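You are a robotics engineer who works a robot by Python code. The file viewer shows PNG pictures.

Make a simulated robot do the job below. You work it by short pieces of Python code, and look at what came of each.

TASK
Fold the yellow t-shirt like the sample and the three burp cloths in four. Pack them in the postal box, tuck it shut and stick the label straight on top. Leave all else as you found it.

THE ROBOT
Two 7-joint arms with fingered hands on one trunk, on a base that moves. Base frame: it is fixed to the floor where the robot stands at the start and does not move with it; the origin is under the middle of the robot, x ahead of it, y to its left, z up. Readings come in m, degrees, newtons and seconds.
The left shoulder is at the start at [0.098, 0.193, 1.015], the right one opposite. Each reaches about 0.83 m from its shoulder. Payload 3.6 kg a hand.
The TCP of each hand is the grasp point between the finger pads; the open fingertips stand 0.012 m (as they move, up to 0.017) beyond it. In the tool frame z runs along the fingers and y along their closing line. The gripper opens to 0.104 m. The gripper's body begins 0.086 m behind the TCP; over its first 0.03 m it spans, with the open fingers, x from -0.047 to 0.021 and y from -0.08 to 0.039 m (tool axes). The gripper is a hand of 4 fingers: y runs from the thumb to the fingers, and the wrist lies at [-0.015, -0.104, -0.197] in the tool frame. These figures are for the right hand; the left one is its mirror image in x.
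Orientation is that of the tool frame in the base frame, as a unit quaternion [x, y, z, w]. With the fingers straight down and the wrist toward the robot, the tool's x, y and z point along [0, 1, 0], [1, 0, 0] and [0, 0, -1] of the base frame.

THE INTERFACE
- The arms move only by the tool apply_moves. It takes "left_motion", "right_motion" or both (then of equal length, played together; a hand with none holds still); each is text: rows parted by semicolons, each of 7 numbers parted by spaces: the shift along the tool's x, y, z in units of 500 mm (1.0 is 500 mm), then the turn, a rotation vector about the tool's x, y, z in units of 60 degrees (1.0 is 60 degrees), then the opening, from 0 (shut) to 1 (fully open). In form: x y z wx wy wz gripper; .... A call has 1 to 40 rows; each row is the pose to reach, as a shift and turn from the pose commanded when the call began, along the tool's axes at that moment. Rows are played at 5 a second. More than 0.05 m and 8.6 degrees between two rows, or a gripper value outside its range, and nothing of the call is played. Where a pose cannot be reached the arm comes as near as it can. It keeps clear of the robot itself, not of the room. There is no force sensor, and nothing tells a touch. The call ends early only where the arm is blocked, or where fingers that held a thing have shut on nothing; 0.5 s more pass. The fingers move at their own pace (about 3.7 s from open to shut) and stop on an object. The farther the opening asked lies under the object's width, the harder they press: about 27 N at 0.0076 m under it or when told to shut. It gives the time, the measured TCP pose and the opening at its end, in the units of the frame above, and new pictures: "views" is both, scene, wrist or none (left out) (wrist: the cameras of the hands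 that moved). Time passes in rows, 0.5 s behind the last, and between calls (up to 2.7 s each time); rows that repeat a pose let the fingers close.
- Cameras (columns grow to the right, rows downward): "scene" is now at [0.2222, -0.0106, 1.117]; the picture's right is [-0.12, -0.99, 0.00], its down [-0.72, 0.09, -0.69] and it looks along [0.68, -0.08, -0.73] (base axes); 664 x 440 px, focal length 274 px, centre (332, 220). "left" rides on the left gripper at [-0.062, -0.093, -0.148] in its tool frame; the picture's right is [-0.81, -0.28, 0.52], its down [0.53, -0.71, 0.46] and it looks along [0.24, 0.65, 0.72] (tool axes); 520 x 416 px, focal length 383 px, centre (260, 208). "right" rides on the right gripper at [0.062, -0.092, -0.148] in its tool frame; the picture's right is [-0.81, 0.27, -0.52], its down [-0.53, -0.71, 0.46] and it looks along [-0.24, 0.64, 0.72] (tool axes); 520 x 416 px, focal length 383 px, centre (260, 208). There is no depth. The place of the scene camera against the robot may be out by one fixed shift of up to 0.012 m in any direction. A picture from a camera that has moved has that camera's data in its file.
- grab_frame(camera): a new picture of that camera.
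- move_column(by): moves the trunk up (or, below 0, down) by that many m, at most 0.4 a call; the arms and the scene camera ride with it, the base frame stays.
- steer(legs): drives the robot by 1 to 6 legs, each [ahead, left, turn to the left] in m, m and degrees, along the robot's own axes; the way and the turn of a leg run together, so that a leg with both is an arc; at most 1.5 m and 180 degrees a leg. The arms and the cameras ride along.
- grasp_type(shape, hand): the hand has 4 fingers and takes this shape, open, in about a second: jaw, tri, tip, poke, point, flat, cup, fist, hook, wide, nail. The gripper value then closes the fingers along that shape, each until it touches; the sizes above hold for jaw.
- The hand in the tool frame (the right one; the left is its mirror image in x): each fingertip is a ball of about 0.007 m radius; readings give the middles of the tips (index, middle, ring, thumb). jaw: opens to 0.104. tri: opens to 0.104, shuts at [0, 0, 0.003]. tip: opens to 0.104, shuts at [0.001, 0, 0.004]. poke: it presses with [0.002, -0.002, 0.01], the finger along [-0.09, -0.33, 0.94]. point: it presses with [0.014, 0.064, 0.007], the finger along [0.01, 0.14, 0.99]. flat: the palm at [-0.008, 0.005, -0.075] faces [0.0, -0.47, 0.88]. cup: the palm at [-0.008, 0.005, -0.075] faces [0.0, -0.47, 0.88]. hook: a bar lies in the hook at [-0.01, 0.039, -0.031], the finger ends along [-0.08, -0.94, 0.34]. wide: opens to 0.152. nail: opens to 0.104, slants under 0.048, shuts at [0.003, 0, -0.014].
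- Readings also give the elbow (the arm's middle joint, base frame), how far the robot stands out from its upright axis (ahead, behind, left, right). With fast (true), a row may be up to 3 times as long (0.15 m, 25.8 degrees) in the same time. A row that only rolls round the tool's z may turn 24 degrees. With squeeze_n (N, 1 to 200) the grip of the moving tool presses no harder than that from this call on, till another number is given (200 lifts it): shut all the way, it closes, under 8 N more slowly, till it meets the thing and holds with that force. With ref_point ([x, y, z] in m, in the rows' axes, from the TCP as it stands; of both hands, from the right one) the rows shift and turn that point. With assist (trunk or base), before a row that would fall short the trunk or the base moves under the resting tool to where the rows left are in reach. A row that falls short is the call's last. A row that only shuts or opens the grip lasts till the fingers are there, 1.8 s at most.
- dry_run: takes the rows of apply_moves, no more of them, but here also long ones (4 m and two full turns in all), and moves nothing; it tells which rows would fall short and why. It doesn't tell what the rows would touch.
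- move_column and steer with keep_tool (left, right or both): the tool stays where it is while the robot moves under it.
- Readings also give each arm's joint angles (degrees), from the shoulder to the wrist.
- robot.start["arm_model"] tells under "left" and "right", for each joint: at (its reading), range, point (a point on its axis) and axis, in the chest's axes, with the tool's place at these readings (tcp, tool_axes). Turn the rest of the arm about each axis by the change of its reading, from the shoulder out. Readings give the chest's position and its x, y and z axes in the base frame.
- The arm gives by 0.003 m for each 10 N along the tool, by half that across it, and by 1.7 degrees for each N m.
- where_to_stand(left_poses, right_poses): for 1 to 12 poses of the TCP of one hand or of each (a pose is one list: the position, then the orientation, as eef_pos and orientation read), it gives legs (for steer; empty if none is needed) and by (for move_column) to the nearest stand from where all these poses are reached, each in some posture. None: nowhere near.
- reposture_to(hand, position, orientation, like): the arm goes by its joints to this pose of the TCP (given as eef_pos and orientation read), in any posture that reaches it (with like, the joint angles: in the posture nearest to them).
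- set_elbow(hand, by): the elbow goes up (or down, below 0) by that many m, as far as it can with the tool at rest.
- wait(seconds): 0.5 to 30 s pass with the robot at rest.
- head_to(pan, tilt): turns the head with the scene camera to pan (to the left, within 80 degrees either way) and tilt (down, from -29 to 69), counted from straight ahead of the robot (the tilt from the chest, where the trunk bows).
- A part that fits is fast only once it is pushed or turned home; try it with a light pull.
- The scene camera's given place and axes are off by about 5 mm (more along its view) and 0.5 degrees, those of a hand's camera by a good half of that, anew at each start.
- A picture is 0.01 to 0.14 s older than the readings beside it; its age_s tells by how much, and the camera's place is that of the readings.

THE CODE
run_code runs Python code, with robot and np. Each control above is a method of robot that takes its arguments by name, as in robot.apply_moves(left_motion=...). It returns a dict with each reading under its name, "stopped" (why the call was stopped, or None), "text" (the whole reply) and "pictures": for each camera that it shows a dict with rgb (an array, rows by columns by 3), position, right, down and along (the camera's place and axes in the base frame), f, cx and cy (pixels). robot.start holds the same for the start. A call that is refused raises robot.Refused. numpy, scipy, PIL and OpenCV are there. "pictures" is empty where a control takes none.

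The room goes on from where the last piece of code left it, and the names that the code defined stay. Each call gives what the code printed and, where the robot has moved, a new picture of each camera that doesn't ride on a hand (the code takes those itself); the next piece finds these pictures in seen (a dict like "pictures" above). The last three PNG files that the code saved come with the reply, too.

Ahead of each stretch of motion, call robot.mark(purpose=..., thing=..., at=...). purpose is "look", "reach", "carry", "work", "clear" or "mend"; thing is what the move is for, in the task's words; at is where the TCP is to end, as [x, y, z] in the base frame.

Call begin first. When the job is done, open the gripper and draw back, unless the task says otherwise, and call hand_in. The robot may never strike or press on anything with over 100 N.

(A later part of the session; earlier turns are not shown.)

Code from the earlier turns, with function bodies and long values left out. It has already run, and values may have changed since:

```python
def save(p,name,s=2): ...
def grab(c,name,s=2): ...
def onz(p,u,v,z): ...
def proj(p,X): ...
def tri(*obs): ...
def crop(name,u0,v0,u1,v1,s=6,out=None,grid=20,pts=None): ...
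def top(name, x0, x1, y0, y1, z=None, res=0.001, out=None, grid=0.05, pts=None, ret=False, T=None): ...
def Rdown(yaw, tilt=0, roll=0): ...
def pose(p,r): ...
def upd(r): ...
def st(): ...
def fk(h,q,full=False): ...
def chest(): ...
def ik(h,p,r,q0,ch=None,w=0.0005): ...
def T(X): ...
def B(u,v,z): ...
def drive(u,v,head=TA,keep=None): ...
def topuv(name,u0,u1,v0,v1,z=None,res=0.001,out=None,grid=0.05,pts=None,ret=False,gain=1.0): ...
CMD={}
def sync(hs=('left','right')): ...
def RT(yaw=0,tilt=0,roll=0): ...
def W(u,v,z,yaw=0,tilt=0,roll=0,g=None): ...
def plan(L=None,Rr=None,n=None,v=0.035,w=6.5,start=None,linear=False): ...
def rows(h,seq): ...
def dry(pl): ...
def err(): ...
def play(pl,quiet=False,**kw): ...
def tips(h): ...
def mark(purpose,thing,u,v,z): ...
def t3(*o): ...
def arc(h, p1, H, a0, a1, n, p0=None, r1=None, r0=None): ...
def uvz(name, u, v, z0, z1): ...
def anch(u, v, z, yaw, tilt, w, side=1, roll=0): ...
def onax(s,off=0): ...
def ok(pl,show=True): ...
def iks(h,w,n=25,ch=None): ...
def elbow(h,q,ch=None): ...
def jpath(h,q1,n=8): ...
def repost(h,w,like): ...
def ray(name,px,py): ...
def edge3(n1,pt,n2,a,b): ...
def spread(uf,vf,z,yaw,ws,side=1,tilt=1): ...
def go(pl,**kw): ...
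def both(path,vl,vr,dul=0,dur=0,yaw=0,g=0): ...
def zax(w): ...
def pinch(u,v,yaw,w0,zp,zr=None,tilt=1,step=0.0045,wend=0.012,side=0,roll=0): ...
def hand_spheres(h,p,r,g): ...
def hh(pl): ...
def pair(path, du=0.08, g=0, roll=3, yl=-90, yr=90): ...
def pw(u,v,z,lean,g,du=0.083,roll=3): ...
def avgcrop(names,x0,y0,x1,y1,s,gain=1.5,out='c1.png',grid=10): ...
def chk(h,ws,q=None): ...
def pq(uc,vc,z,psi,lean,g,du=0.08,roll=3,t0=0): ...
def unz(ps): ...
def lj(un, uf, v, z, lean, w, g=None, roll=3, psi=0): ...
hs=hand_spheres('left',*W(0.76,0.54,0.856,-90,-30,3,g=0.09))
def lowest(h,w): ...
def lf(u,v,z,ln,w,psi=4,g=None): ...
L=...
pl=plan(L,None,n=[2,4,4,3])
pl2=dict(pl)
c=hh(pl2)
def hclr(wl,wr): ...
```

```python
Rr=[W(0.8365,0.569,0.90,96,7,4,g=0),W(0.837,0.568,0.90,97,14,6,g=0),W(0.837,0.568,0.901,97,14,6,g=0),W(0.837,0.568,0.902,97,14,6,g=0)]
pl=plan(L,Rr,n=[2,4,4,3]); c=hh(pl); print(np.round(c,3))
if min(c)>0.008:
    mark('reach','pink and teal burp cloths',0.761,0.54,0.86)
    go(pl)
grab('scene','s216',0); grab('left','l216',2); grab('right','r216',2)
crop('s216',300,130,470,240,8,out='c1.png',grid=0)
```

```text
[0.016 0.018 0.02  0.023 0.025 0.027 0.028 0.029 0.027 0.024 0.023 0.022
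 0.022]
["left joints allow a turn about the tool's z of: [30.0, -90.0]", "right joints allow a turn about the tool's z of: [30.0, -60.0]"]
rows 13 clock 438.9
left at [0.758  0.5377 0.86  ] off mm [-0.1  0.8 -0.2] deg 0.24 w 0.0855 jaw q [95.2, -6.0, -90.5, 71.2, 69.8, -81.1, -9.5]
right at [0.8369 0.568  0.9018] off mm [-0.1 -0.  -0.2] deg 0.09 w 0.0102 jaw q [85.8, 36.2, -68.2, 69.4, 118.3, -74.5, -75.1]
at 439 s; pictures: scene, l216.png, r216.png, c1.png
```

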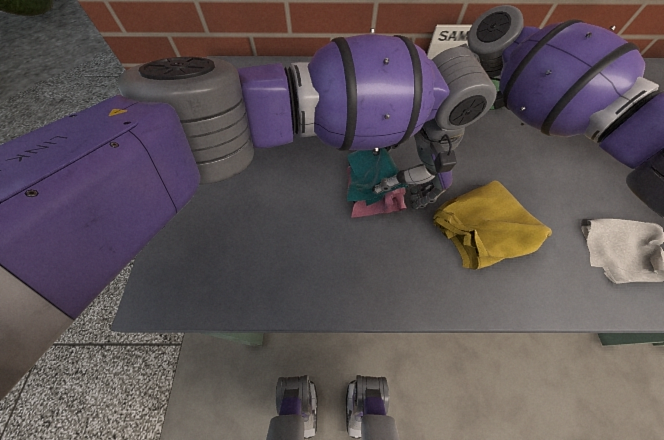

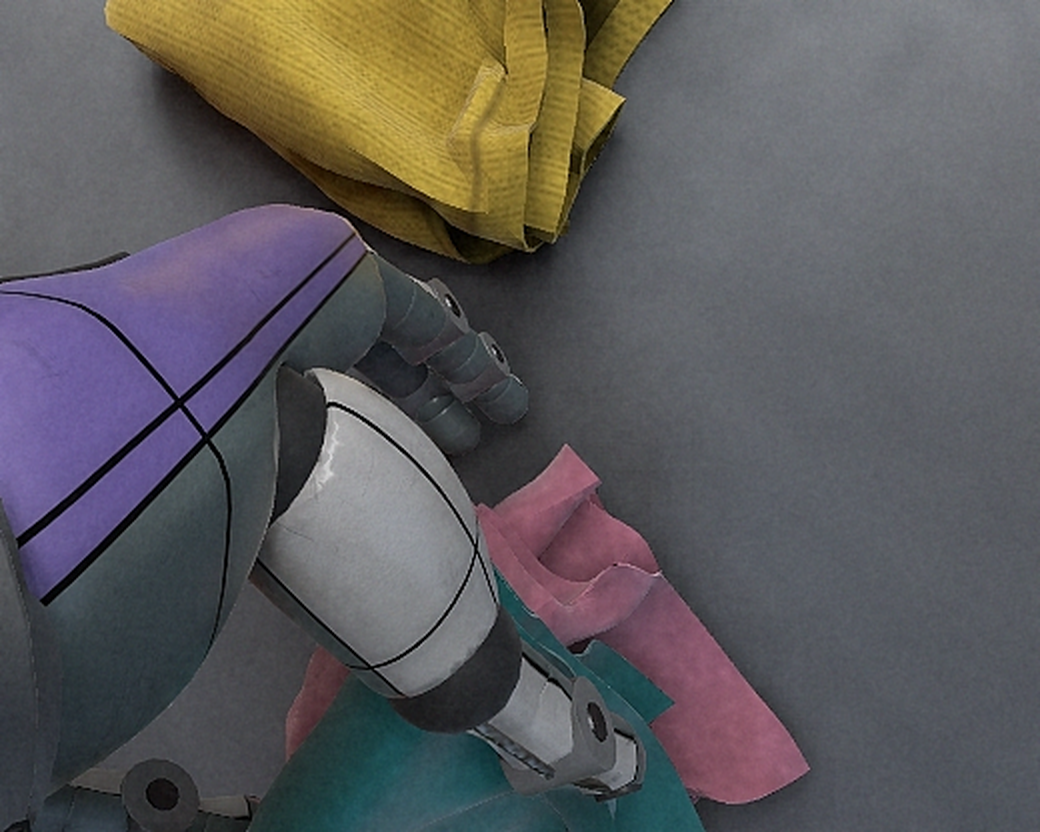

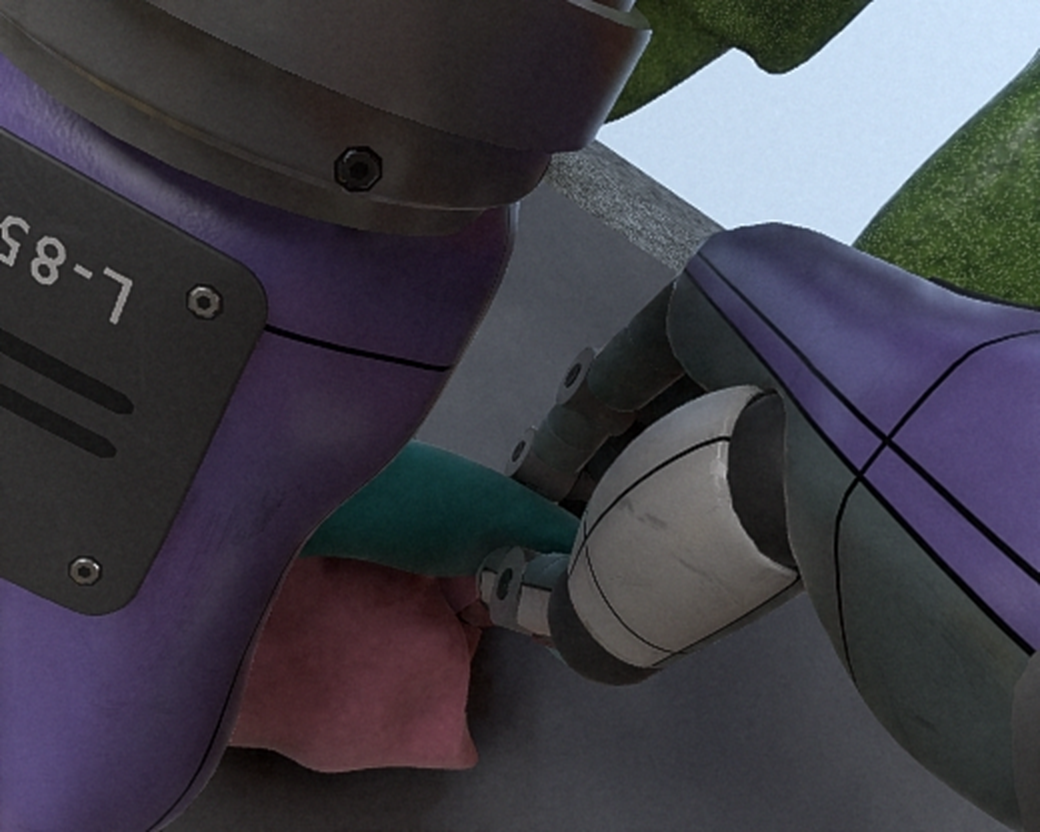

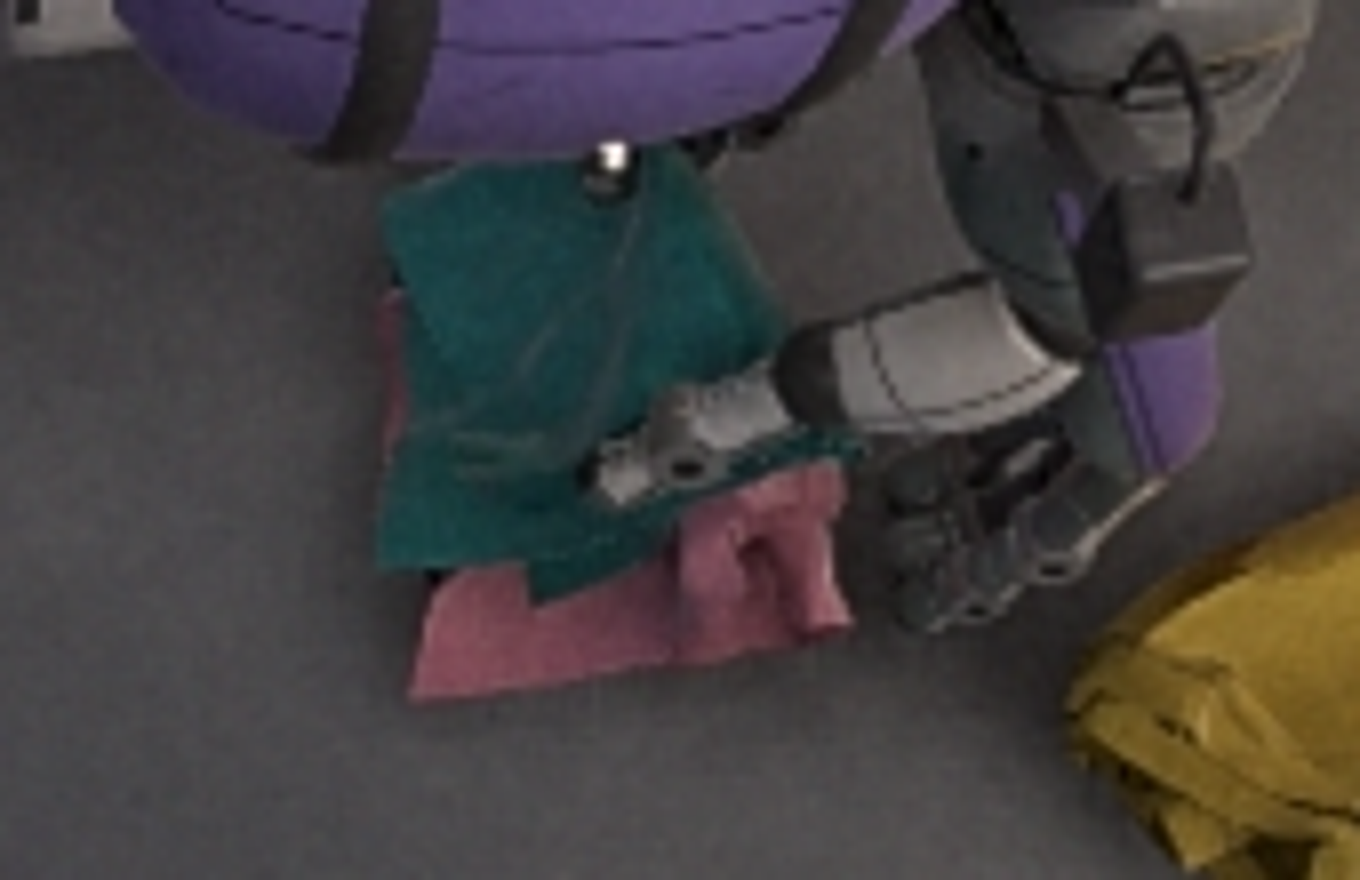

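```python
for i in range(3): grab('left','l216_%d'%i,0); grab('scene','s216_%d'%i,0)
avgcrop(['l216_%d'%i for i in range(3)],200,170,420,416,4,1.6,'c3.png',20)
avgcrop(['s216_%d'%i for i in range(3)],340,150,430,230,13,1.7,'c1.png',10)
print(t3(('l216',283,222),('s216',406,208.5)))
print(t3(('l216',300,242),('s216',401,209.5)))
print(t3(('l216',238,252),('s216',405.5,188)))
print(t3(('l216',404,385),('s216',351.3,217)))
for nm,x,y in (('r216',236,383),('r216',165,385),('r216',120,374)):
    print(nm,x,y,[np.round(T(onz(nm,x,y,z))[:2],4) for z in (0.83,0.84,0.85,0.86)])
```

```text
(array([0.7373, 0.5196, 0.8533]), [0.0022, 0.0022])
(array([0.7332, 0.5313, 0.8574]), [0.0013, 0.0013])
(array([0.7504, 0.5266, 0.8964]), [0.0062, 0.0062])
(array([0.7319, 0.6213, 0.8262]), [0.0033, 0.0033])
r216 236 383 [array([0.8651, 0.5628]), array([0.8621, 0.5565]), array([0.8592, 0.5502]), array([0.8562, 0.5439])]
r216 165 385 [array([0.8291, 0.5406]), array([0.828 , 0.5354]), array([0.8268, 0.5302]), array([0.8256, 0.525 ])]
r216 120 374 [array([0.8063, 0.5336]), array([0.8063, 0.5287]), array([0.8063, 0.5239]), array([0.8062, 0.519 ])]
at 439 s; pictures: c3.png, c1.png
```

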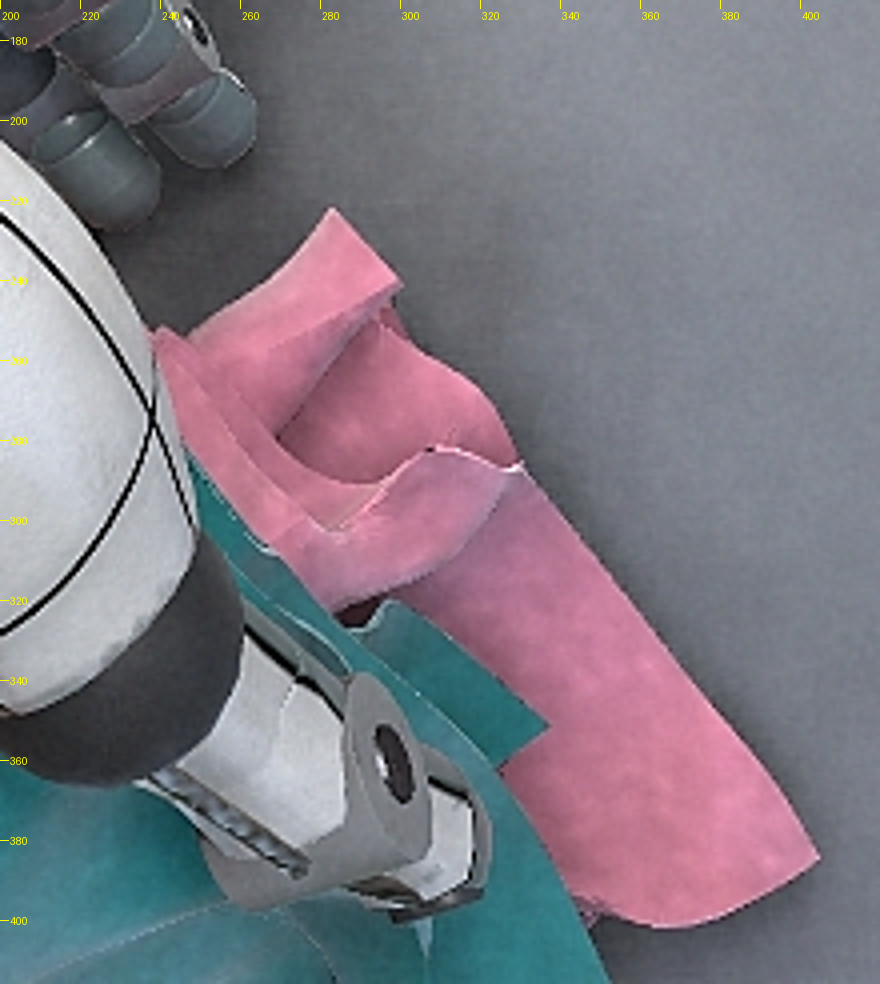

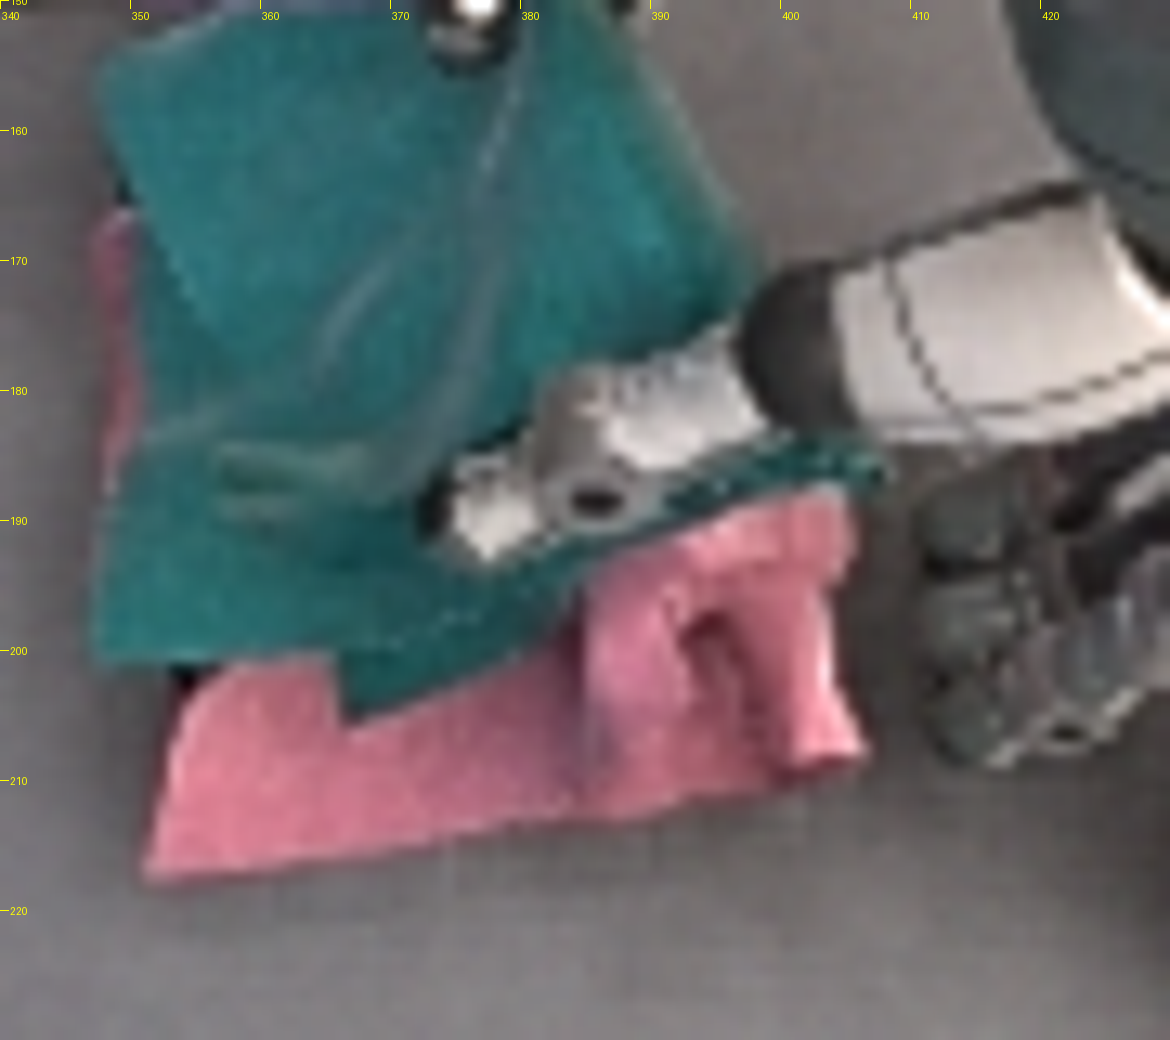

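```python
L=[lf(0.762,0.503,0.8330,34,0.08),lf(0.762,0.538,0.8330,34,0.072)]
Rr=[W(0.837,0.566,0.915,97,14,6,g=0),W(0.837,0.560,0.915,97,14,6,g=0)]
pl=plan(L,Rr,n=[2,4]); c=hh(pl); print(np.round(c,3))
if min(c)>0.008:
    mark('reach','pink and teal burp cloths',0.762,0.57,0.855)
    go(pl)
grab('scene','s217',0); grab('left','l217',2); grab('right','r217',2)
crop('s217',300,130,470,240,8,out='c1.png',grid=0)
```

```text
[0.025 0.027 0.028 0.028 0.026 0.023]
["left joints allow a turn about the tool's z of: [20.0, -110.0]", "right joints allow a turn about the tool's z of: [50.0, -100.0]"]
rows 6 clock 441.1
left at [0.7589 0.5717 0.8561] off mm [-0.5 -0.3 -0.6] deg 0.2 w 0.0732 jaw q [94.8, -0.3, -90.6, 77.4, 69.2, -82.0, -9.0]
right at [0.8371 0.5599 0.9149] off mm [ 0.1 -0.1 -0.1] deg 0.16 w 0.0102 jaw q [86.6, 37.4, -67.3, 70.4, 118.6, -75.8, -74.2]
at 441 s; pictures: scene, l217.png, r217.png, c1.png
```

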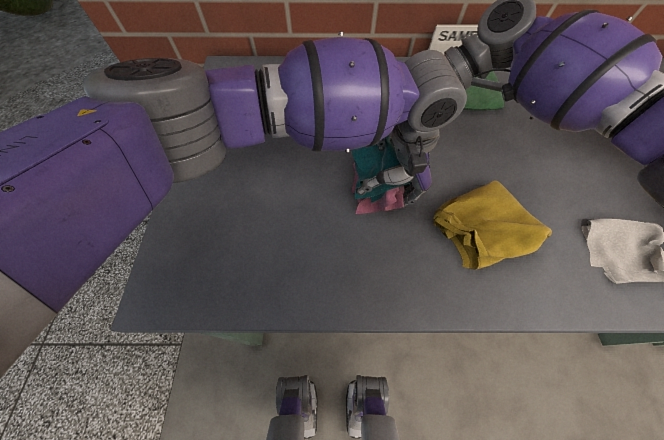

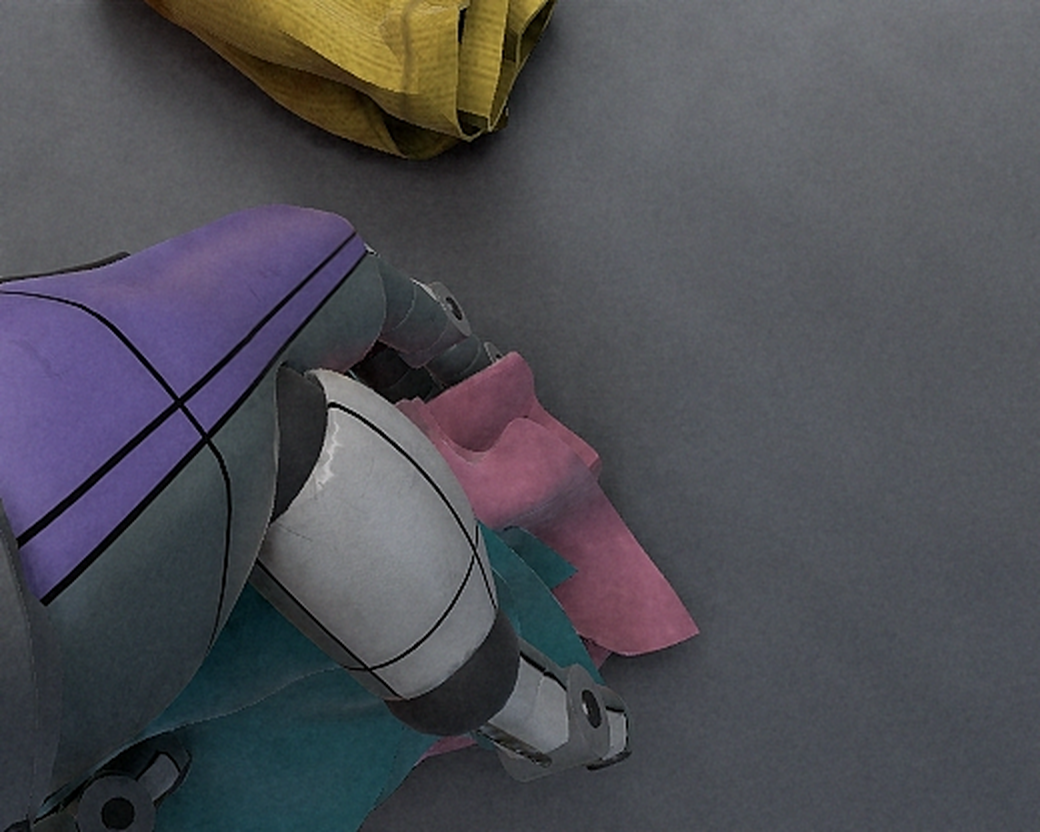

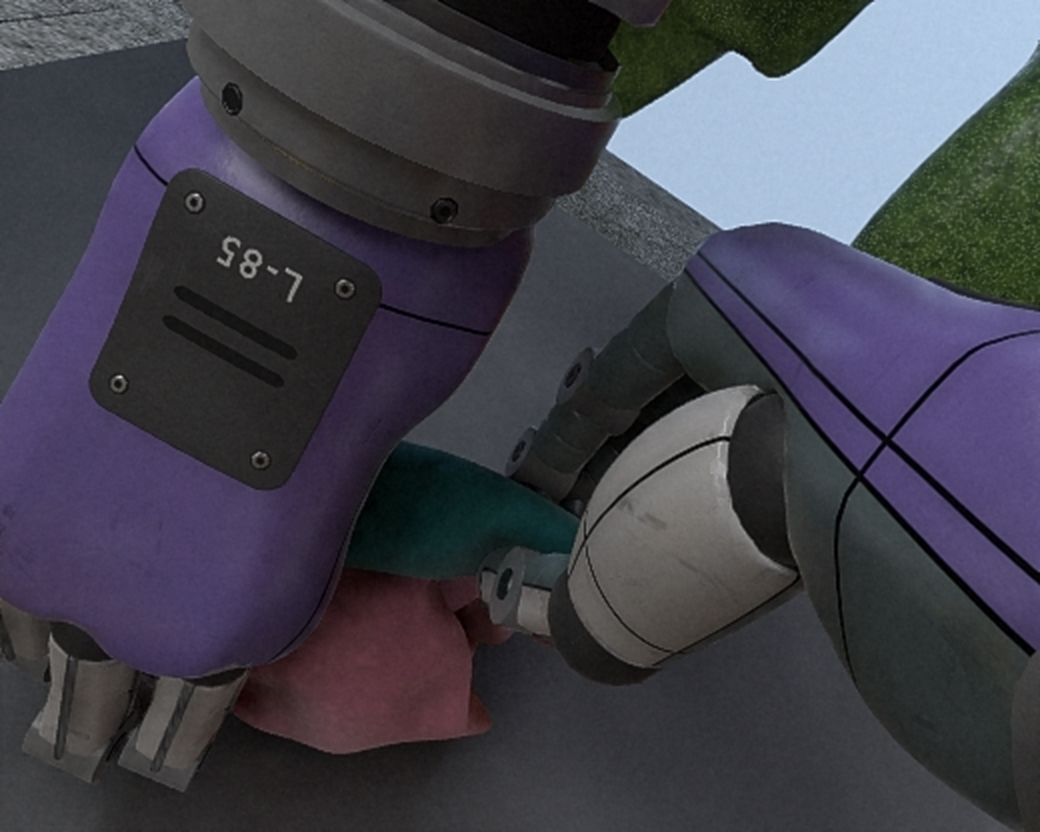

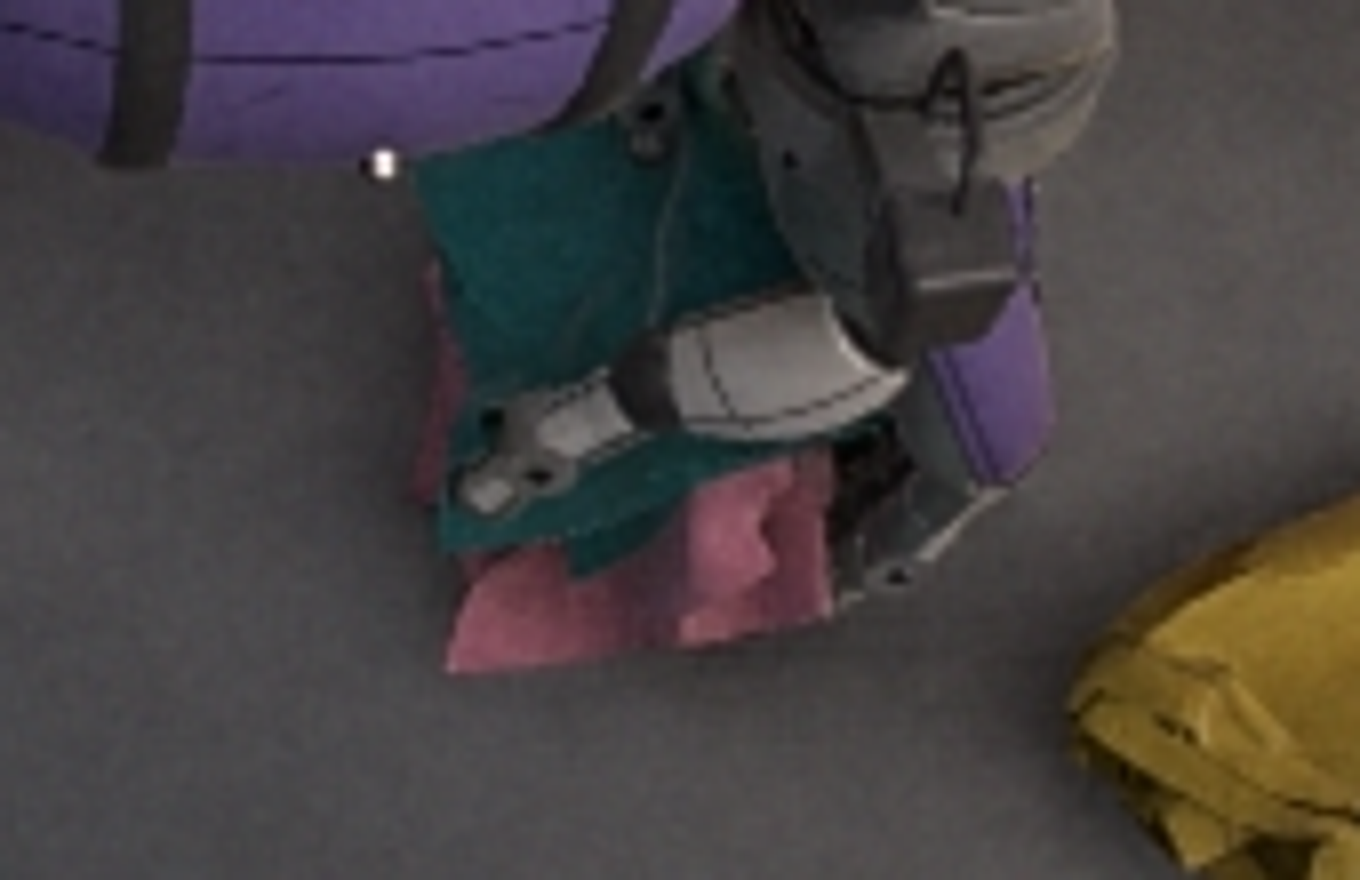

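```python
def rf(u,v,z,ln,w,side=1,yaw=95,roll=6,g=None):
    x=anch(u,v,z,yaw,ln,w,side,roll)
    return x if g is None else (x[0],x[1],g)
Rr=[W(0.837,0.553,0.875,96,12,6,g=0),W(0.837,0.552,0.843,95,10,6,g=0)]; L=[lf(0.762,0.536,0.833,34,0.066),lf(0.762,0.533,0.833,34,0.06)]; n=[3,3]
for i,w in enumerate((0.016,0.0215,0.027,0.0325,0.038,0.0435,0.049)):
    Rr.append(rf(0.836,0.566,0.840,8,w)); L.append(lf(0.762,0.533-0.0012*(i+1),0.833,34,0.06)); n.append(1)
pl=plan(L,Rr,n=n); c=hh(pl); print(np.round(c,3))
if min(c)>0.008:
    mark('work','pink and teal burp cloths',0.836,0.535,0.836)
    go(pl)
grab('scene','s218',0); grab('left','l218',2); grab('right','r218',2)
crop('s218',300,130,470,240,8,out='c1.png',grid=0)
```

```text
[0.023 0.024 0.024 0.024 0.024 0.023 0.024 0.024 0.025 0.025 0.025 0.026
 0.026]
["left joints allow a turn about the tool's z of: [40.0, -100.0]", "right joints allow a turn about the tool's z of: [60.0, -50.0]"]
rows 13 clock 444.2
left at [0.7596 0.5541 0.8531] off mm [-0.2  0.4 -0.3] deg 0.31 w 0.0604 jaw q [94.5, -3.8, -90.6, 73.1, 69.0, -81.7, -9.8]
right at [0.8387 0.5346 0.8369] off mm [-0.4  0.6  1.4] deg 0.07 w 0.0496 jaw q [82.5, 35.7, -70.4, 63.8, 113.7, -72.2, -79.5]
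at 444 s; pictures: scene, l218.png, r218.png, c1.png
```

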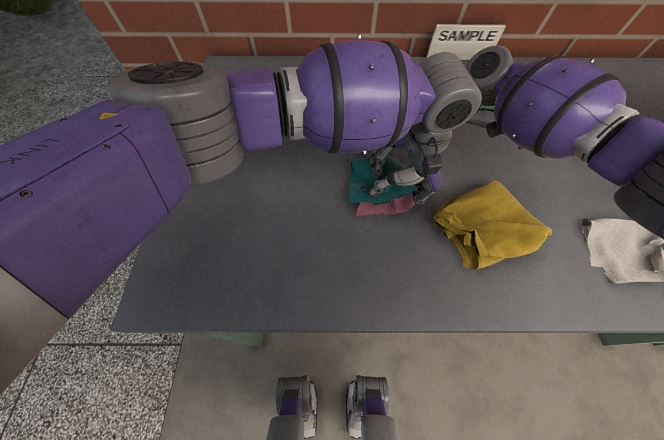

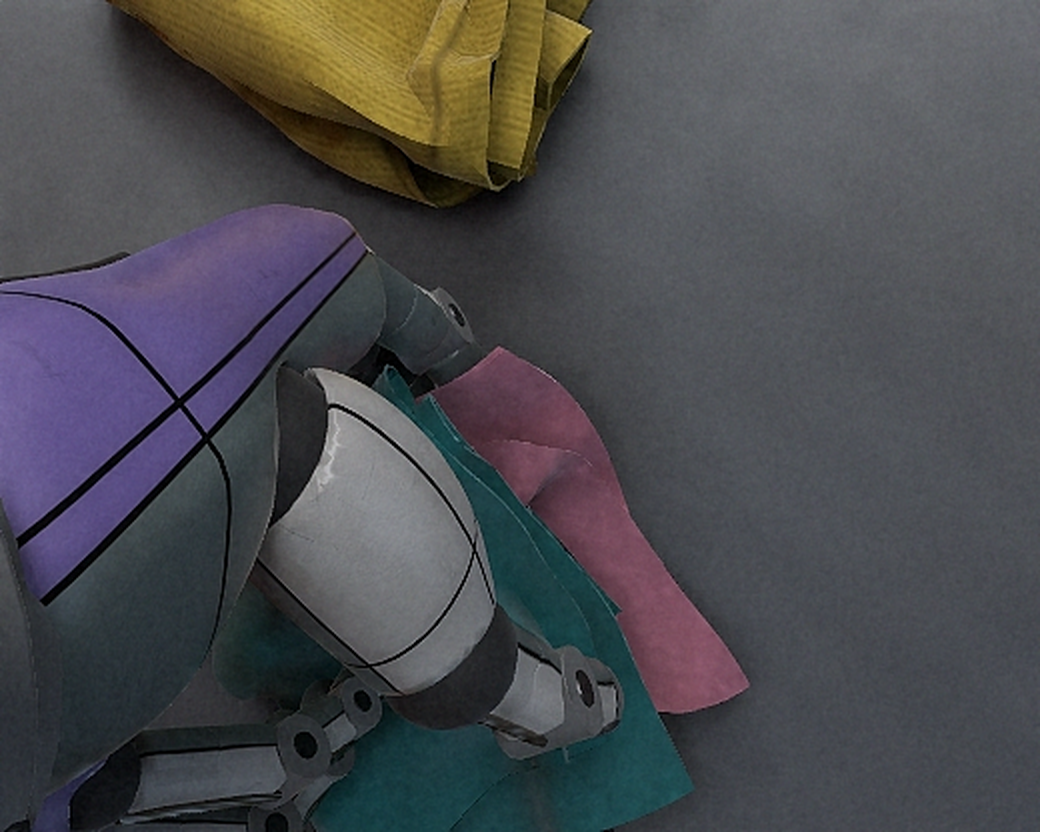

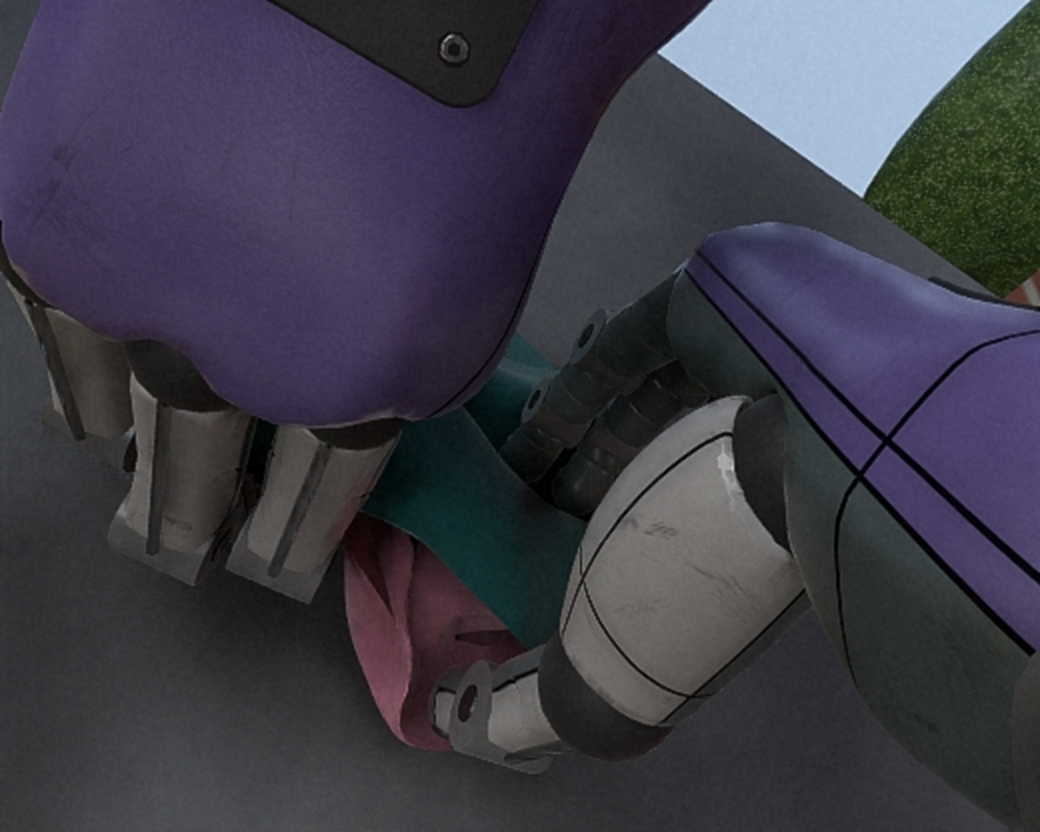

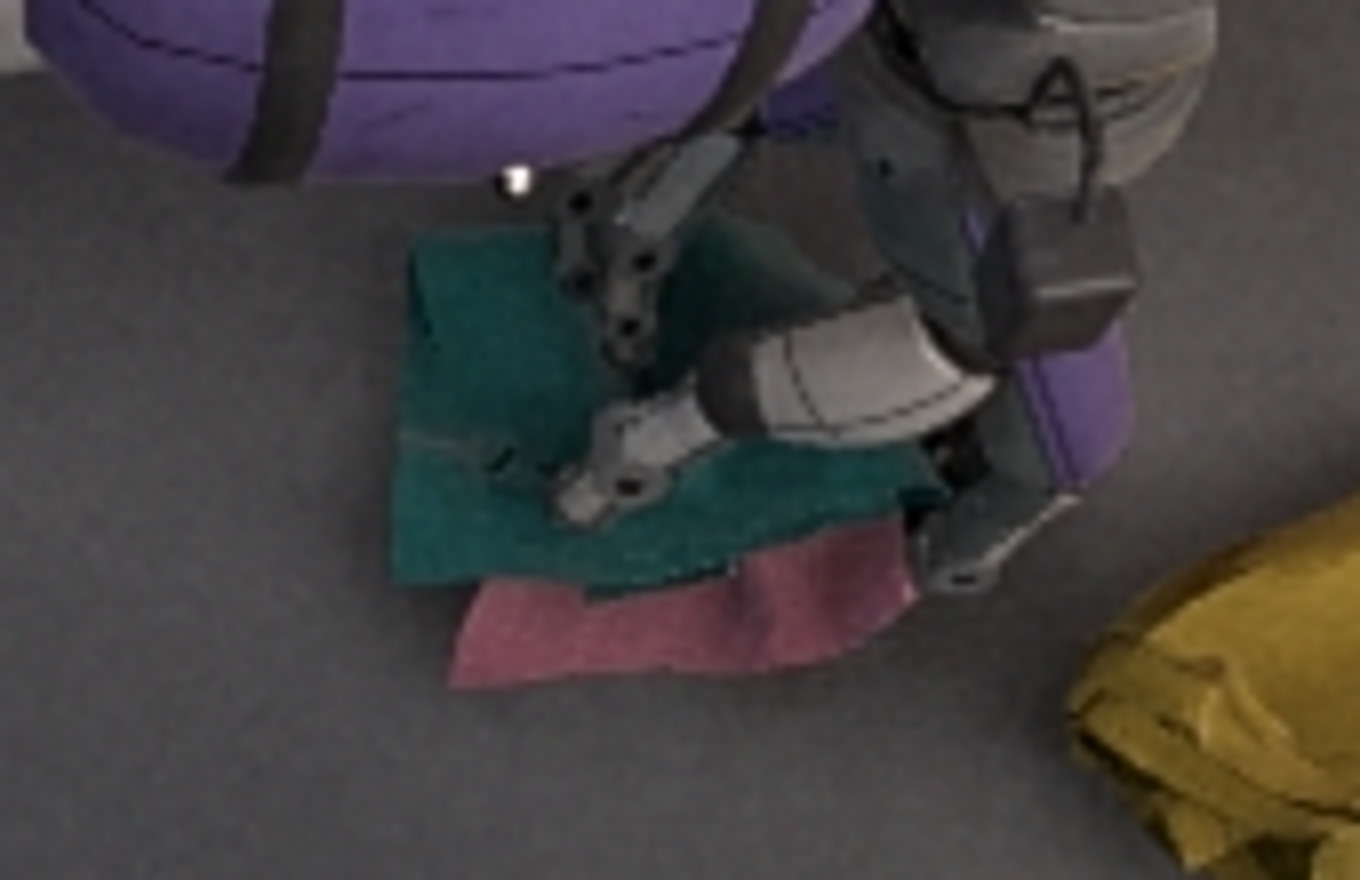

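```python
for i in range(3): grab('right','r218_%d'%i,0); grab('left','l218_%d'%i,0)
avgcrop(['r218_%d'%i for i in range(3)],140,190,320,400,5,2.6,'c2.png',20)
avgcrop(['l218_%d'%i for i in range(3)],160,140,400,400,4,1.6,'c3.png',20)
print(tips('left'),tips('right'))
print(t3(('l218',250,174),('s218',414.5,204.5)))
print(t3(('l218',195,183),('s218',418.5,191.5)))
```

```text
[[0.7554 0.5257 0.8289]
 [0.7727 0.5269 0.8297]
 [0.7889 0.5238 0.8325]
 [0.7578 0.5875 0.8717]] [[0.8292 0.5655 0.8377]
 [0.8459 0.5669 0.8362]
 [0.8639 0.5696 0.8387]
 [0.8403 0.5008 0.8306]]
(array([0.7303, 0.5136, 0.8813]), [0.0005, 0.0005])
(array([0.7437, 0.5103, 0.9025]), [0.0006, 0.0006])
at 444 s; pictures: c2.png, c3.png
```

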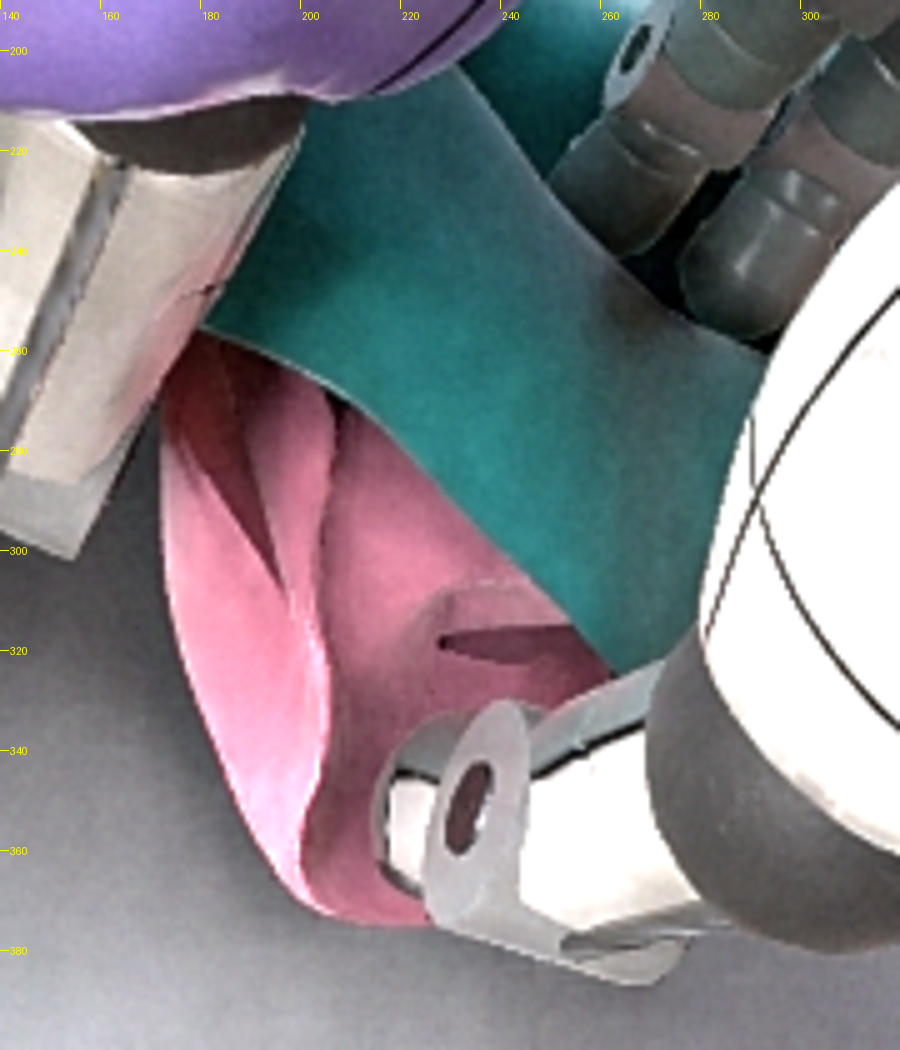

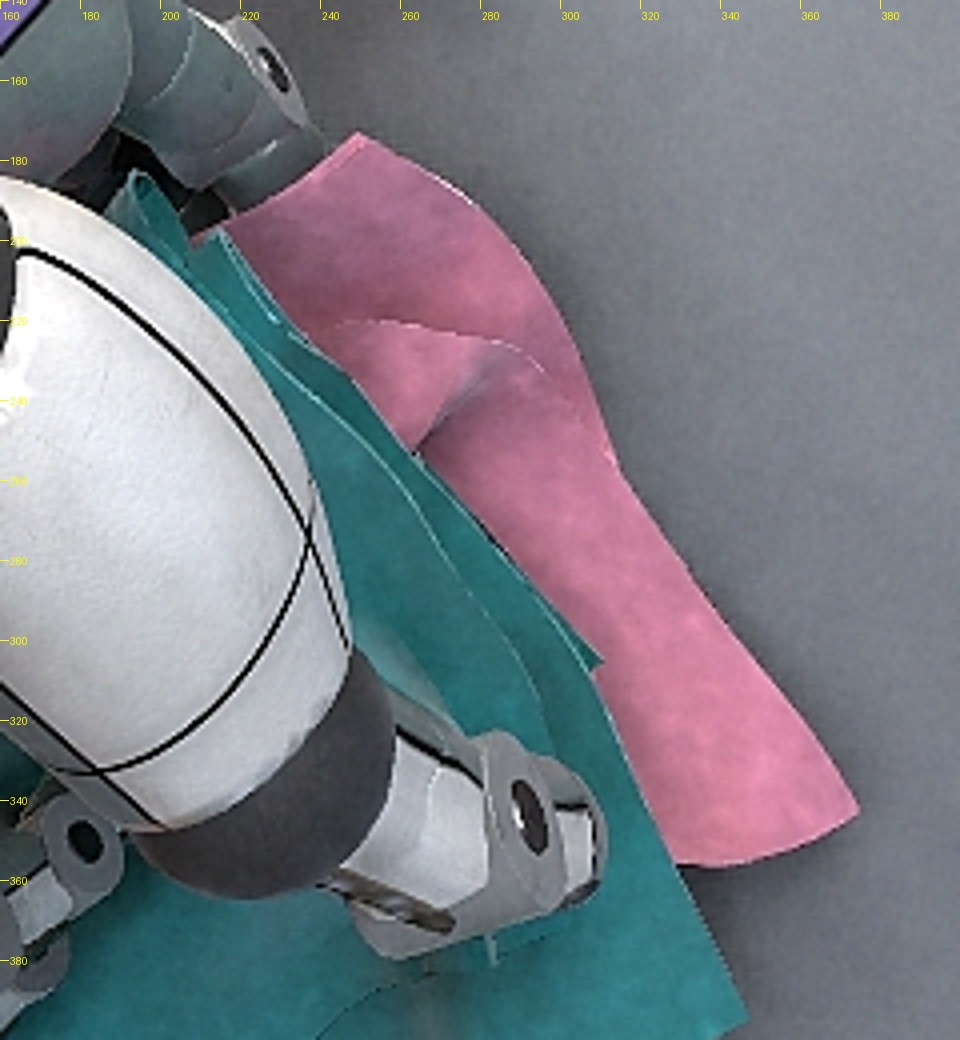

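```python
L=[lf(0.763,0.514,0.834,34,0.05),lf(0.764,0.513,0.842,34,0.03),lf(0.764,0.514,0.852,32,0.012),lf(0.764,0.515,0.854,32,0.01,g=0),lf(0.764,0.524,0.885,28,0.01,g=0)]
Rr=[rf(0.84,0.497,0.86,10,0.056,side=-1),rf(0.838,0.478,0.868,20,0.066,side=-1),rf(0.834,0.468,0.86,26,0.07,side=-1),rf(0.833,0.466,0.85,28,0.07,side=-1),rf(0.832,0.468,0.836,28,0.07,side=-1)]
pl=plan(L,Rr,n=[2,4,4,4,3]); c=hh(pl); print(np.round(c,3))
print([np.round(T(x[0]),3) for x in Rr]); print(lowest('right',Rr[-1]))
if min(c)>0.008:
    mark('reach','pink and teal burp cloths',0.764,0.535,0.89)
    go(pl)
grab('scene','s219',0); grab('left','l219',2); grab('right','r219',2)
crop('s219',300,130,470,240,8,out='c1.png',grid=0)
```

```text
[0.024 0.023 0.022 0.021 0.021 0.02  0.018 0.017 0.016 0.015 0.015 0.014
 0.014 0.014 0.014 0.013 0.012]
[array([0.837, 0.531, 0.866]), array([0.835, 0.515, 0.882]), array([0.831, 0.505, 0.878]), array([0.83 , 0.502, 0.87 ]), array([0.829, 0.504, 0.856])]
[([0.832, 0.468, 0.833], 0.826), ([0.833, 0.459, 0.841], 0.832), ([0.835, 0.45, 0.848], 0.838), ([0.836, 0.441, 0.856], 0.843), ([0.836, 0.441, 0.856], 0.844)]
["left joints allow a turn about the tool's z of: [50.0, -100.0]", "right joints allow a turn about the tool's z of: [60.0, -30.0]"]
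rows 17 clock 448.2
left at [0.7632 0.5335 0.8903] off mm [ 0.   0.1 -0.2] deg 0.15 w 0.0 jaw q [97.2, -2.7, -87.0, 76.3, 71.6, -80.3, -9.1]
right at [0.8294 0.5041 0.8549] off mm [ 0.1  0.3 -0.6] deg 0.18 w 0.0705 jaw q [76.4, 37.2, -61.0, 51.9, 130.2, -83.5, -97.5]
at 449 s; pictures: scene, l219.png, r219.png, c1.png
```

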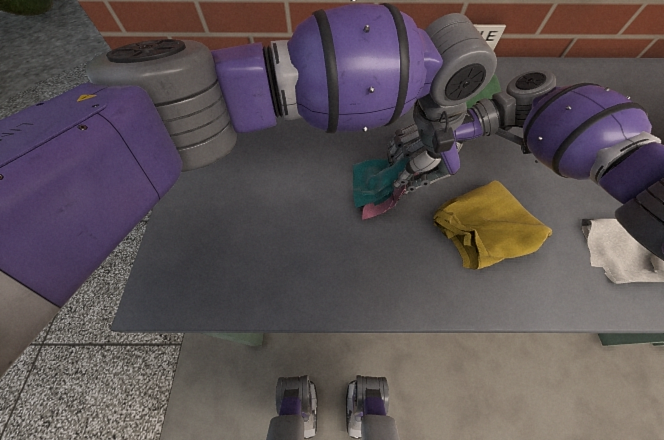

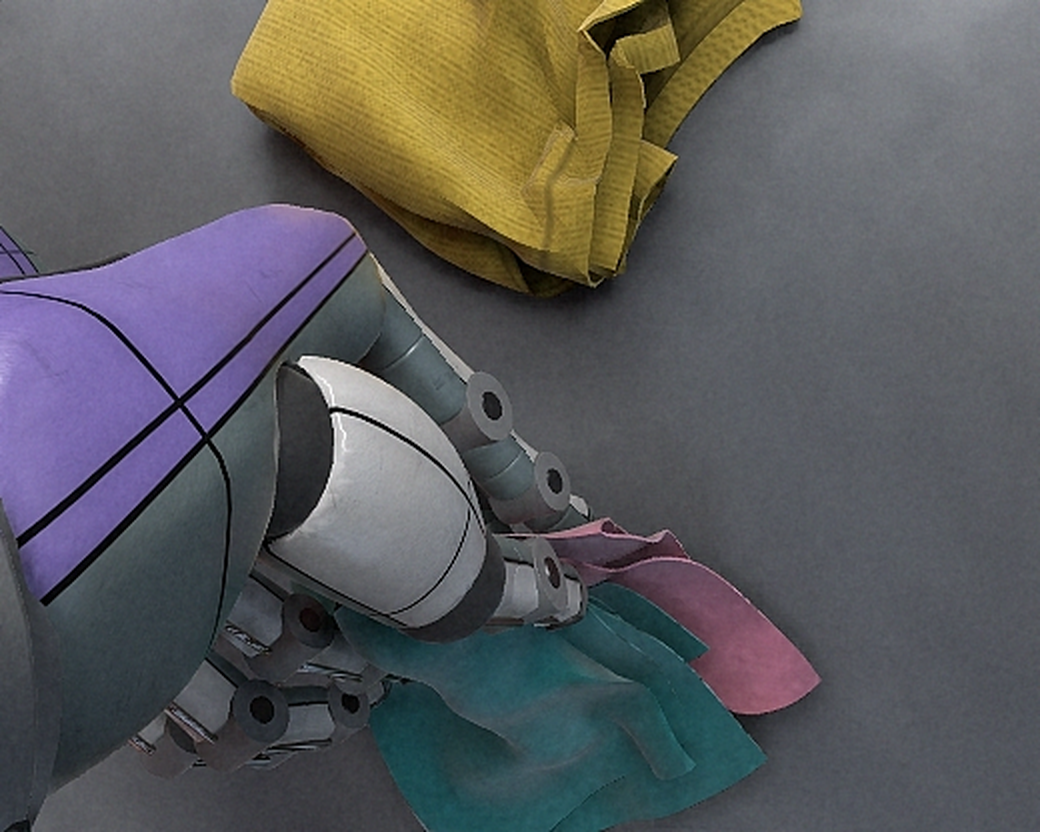

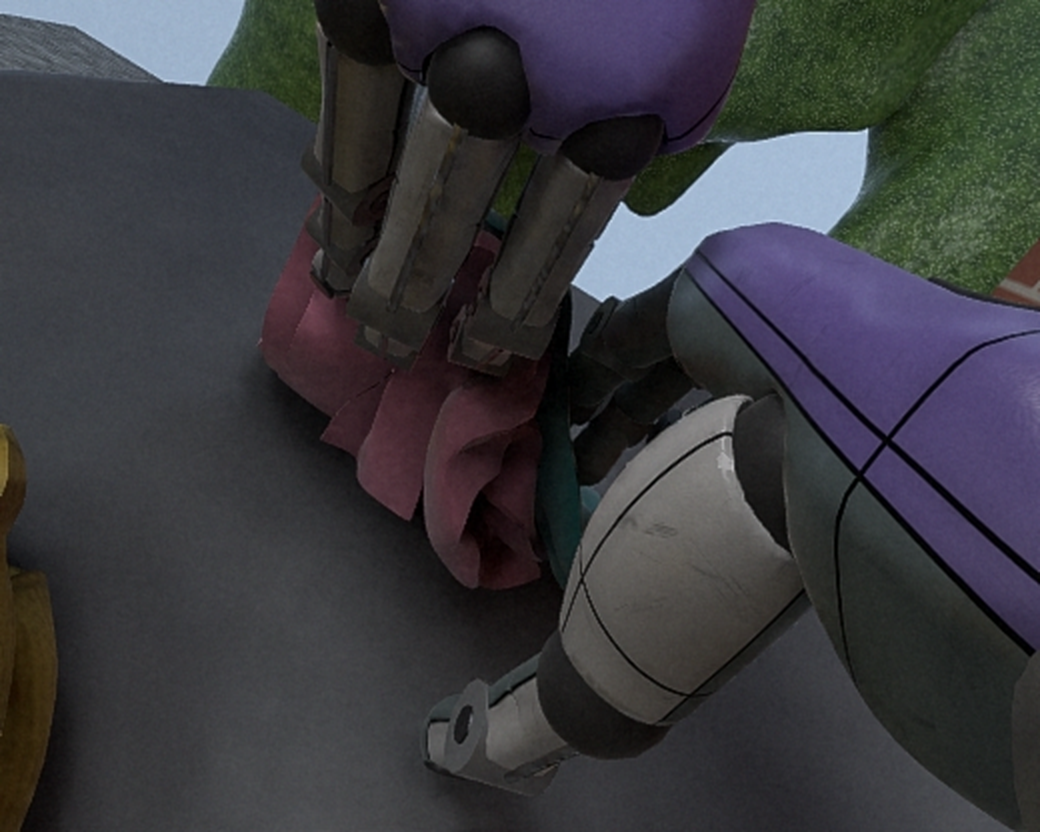

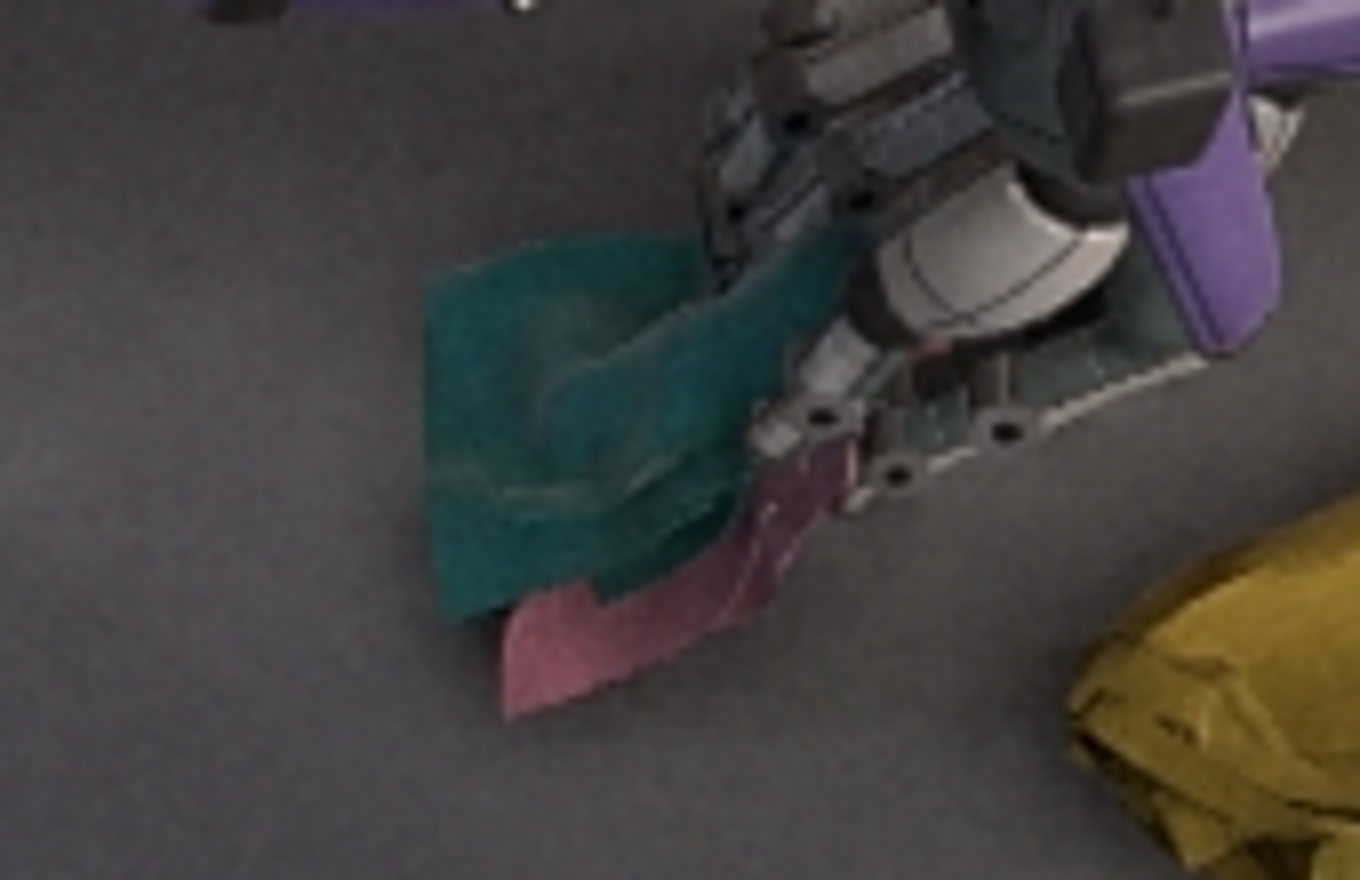

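```python
for i in range(4): grab('right','r219_%d'%i,0); grab('left','l219_%d'%i,0); grab('scene','s219_%d'%i,0)
avgcrop(['r219_%d'%i for i in range(4)],120,80,340,320,5,3.0,'c2.png',20)
avgcrop(['l219_%d'%i for i in range(4)],140,230,430,416,4,1.8,'c3.png',20)
avgcrop(['s219_%d'%i for i in range(4)],340,140,440,230,12,1.8,'c1.png',10)
print(tips('left'),tips('right'))
for nm,x,y in (('r219',238,294),('r219',270,288),('r219',205,259),('r219',161,219),('r219',130,172)):
    print(nm,x,y,[np.round(T(onz(nm,x,y,z))[:2],4) for z in (0.824,0.835,0.85)])
```

```text
[[0.755  0.5314 0.883 ]
 [0.7746 0.5311 0.8841]
 [0.7913 0.5334 0.8905]
 [0.7626 0.5452 0.8921]] [[0.819  0.5426 0.8708]
 [0.8371 0.5441 0.8704]
 [0.8541 0.5457 0.872 ]
 [0.8322 0.4685 0.8326]]
r219 238 294 [array([0.8303, 0.5338]), array([0.8273, 0.5173]), array([0.8231, 0.4949])]
r219 270 288 [array([0.8496, 0.5577]), array([0.8448, 0.5391]), array([0.8383, 0.5138])]
r219 205 259 [array([0.8041, 0.5486]), array([0.8033, 0.5308]), array([0.8023, 0.5066])]
r219 161 219 [array([0.7676, 0.5633]), array([0.7701, 0.5443]), array([0.7734, 0.5182])]
r219 130 172 [array([0.7283, 0.5983]), array([0.7342, 0.5761]), array([0.7423, 0.5459])]
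at 449 s; pictures: c2.png, c3.png, c1.png
```

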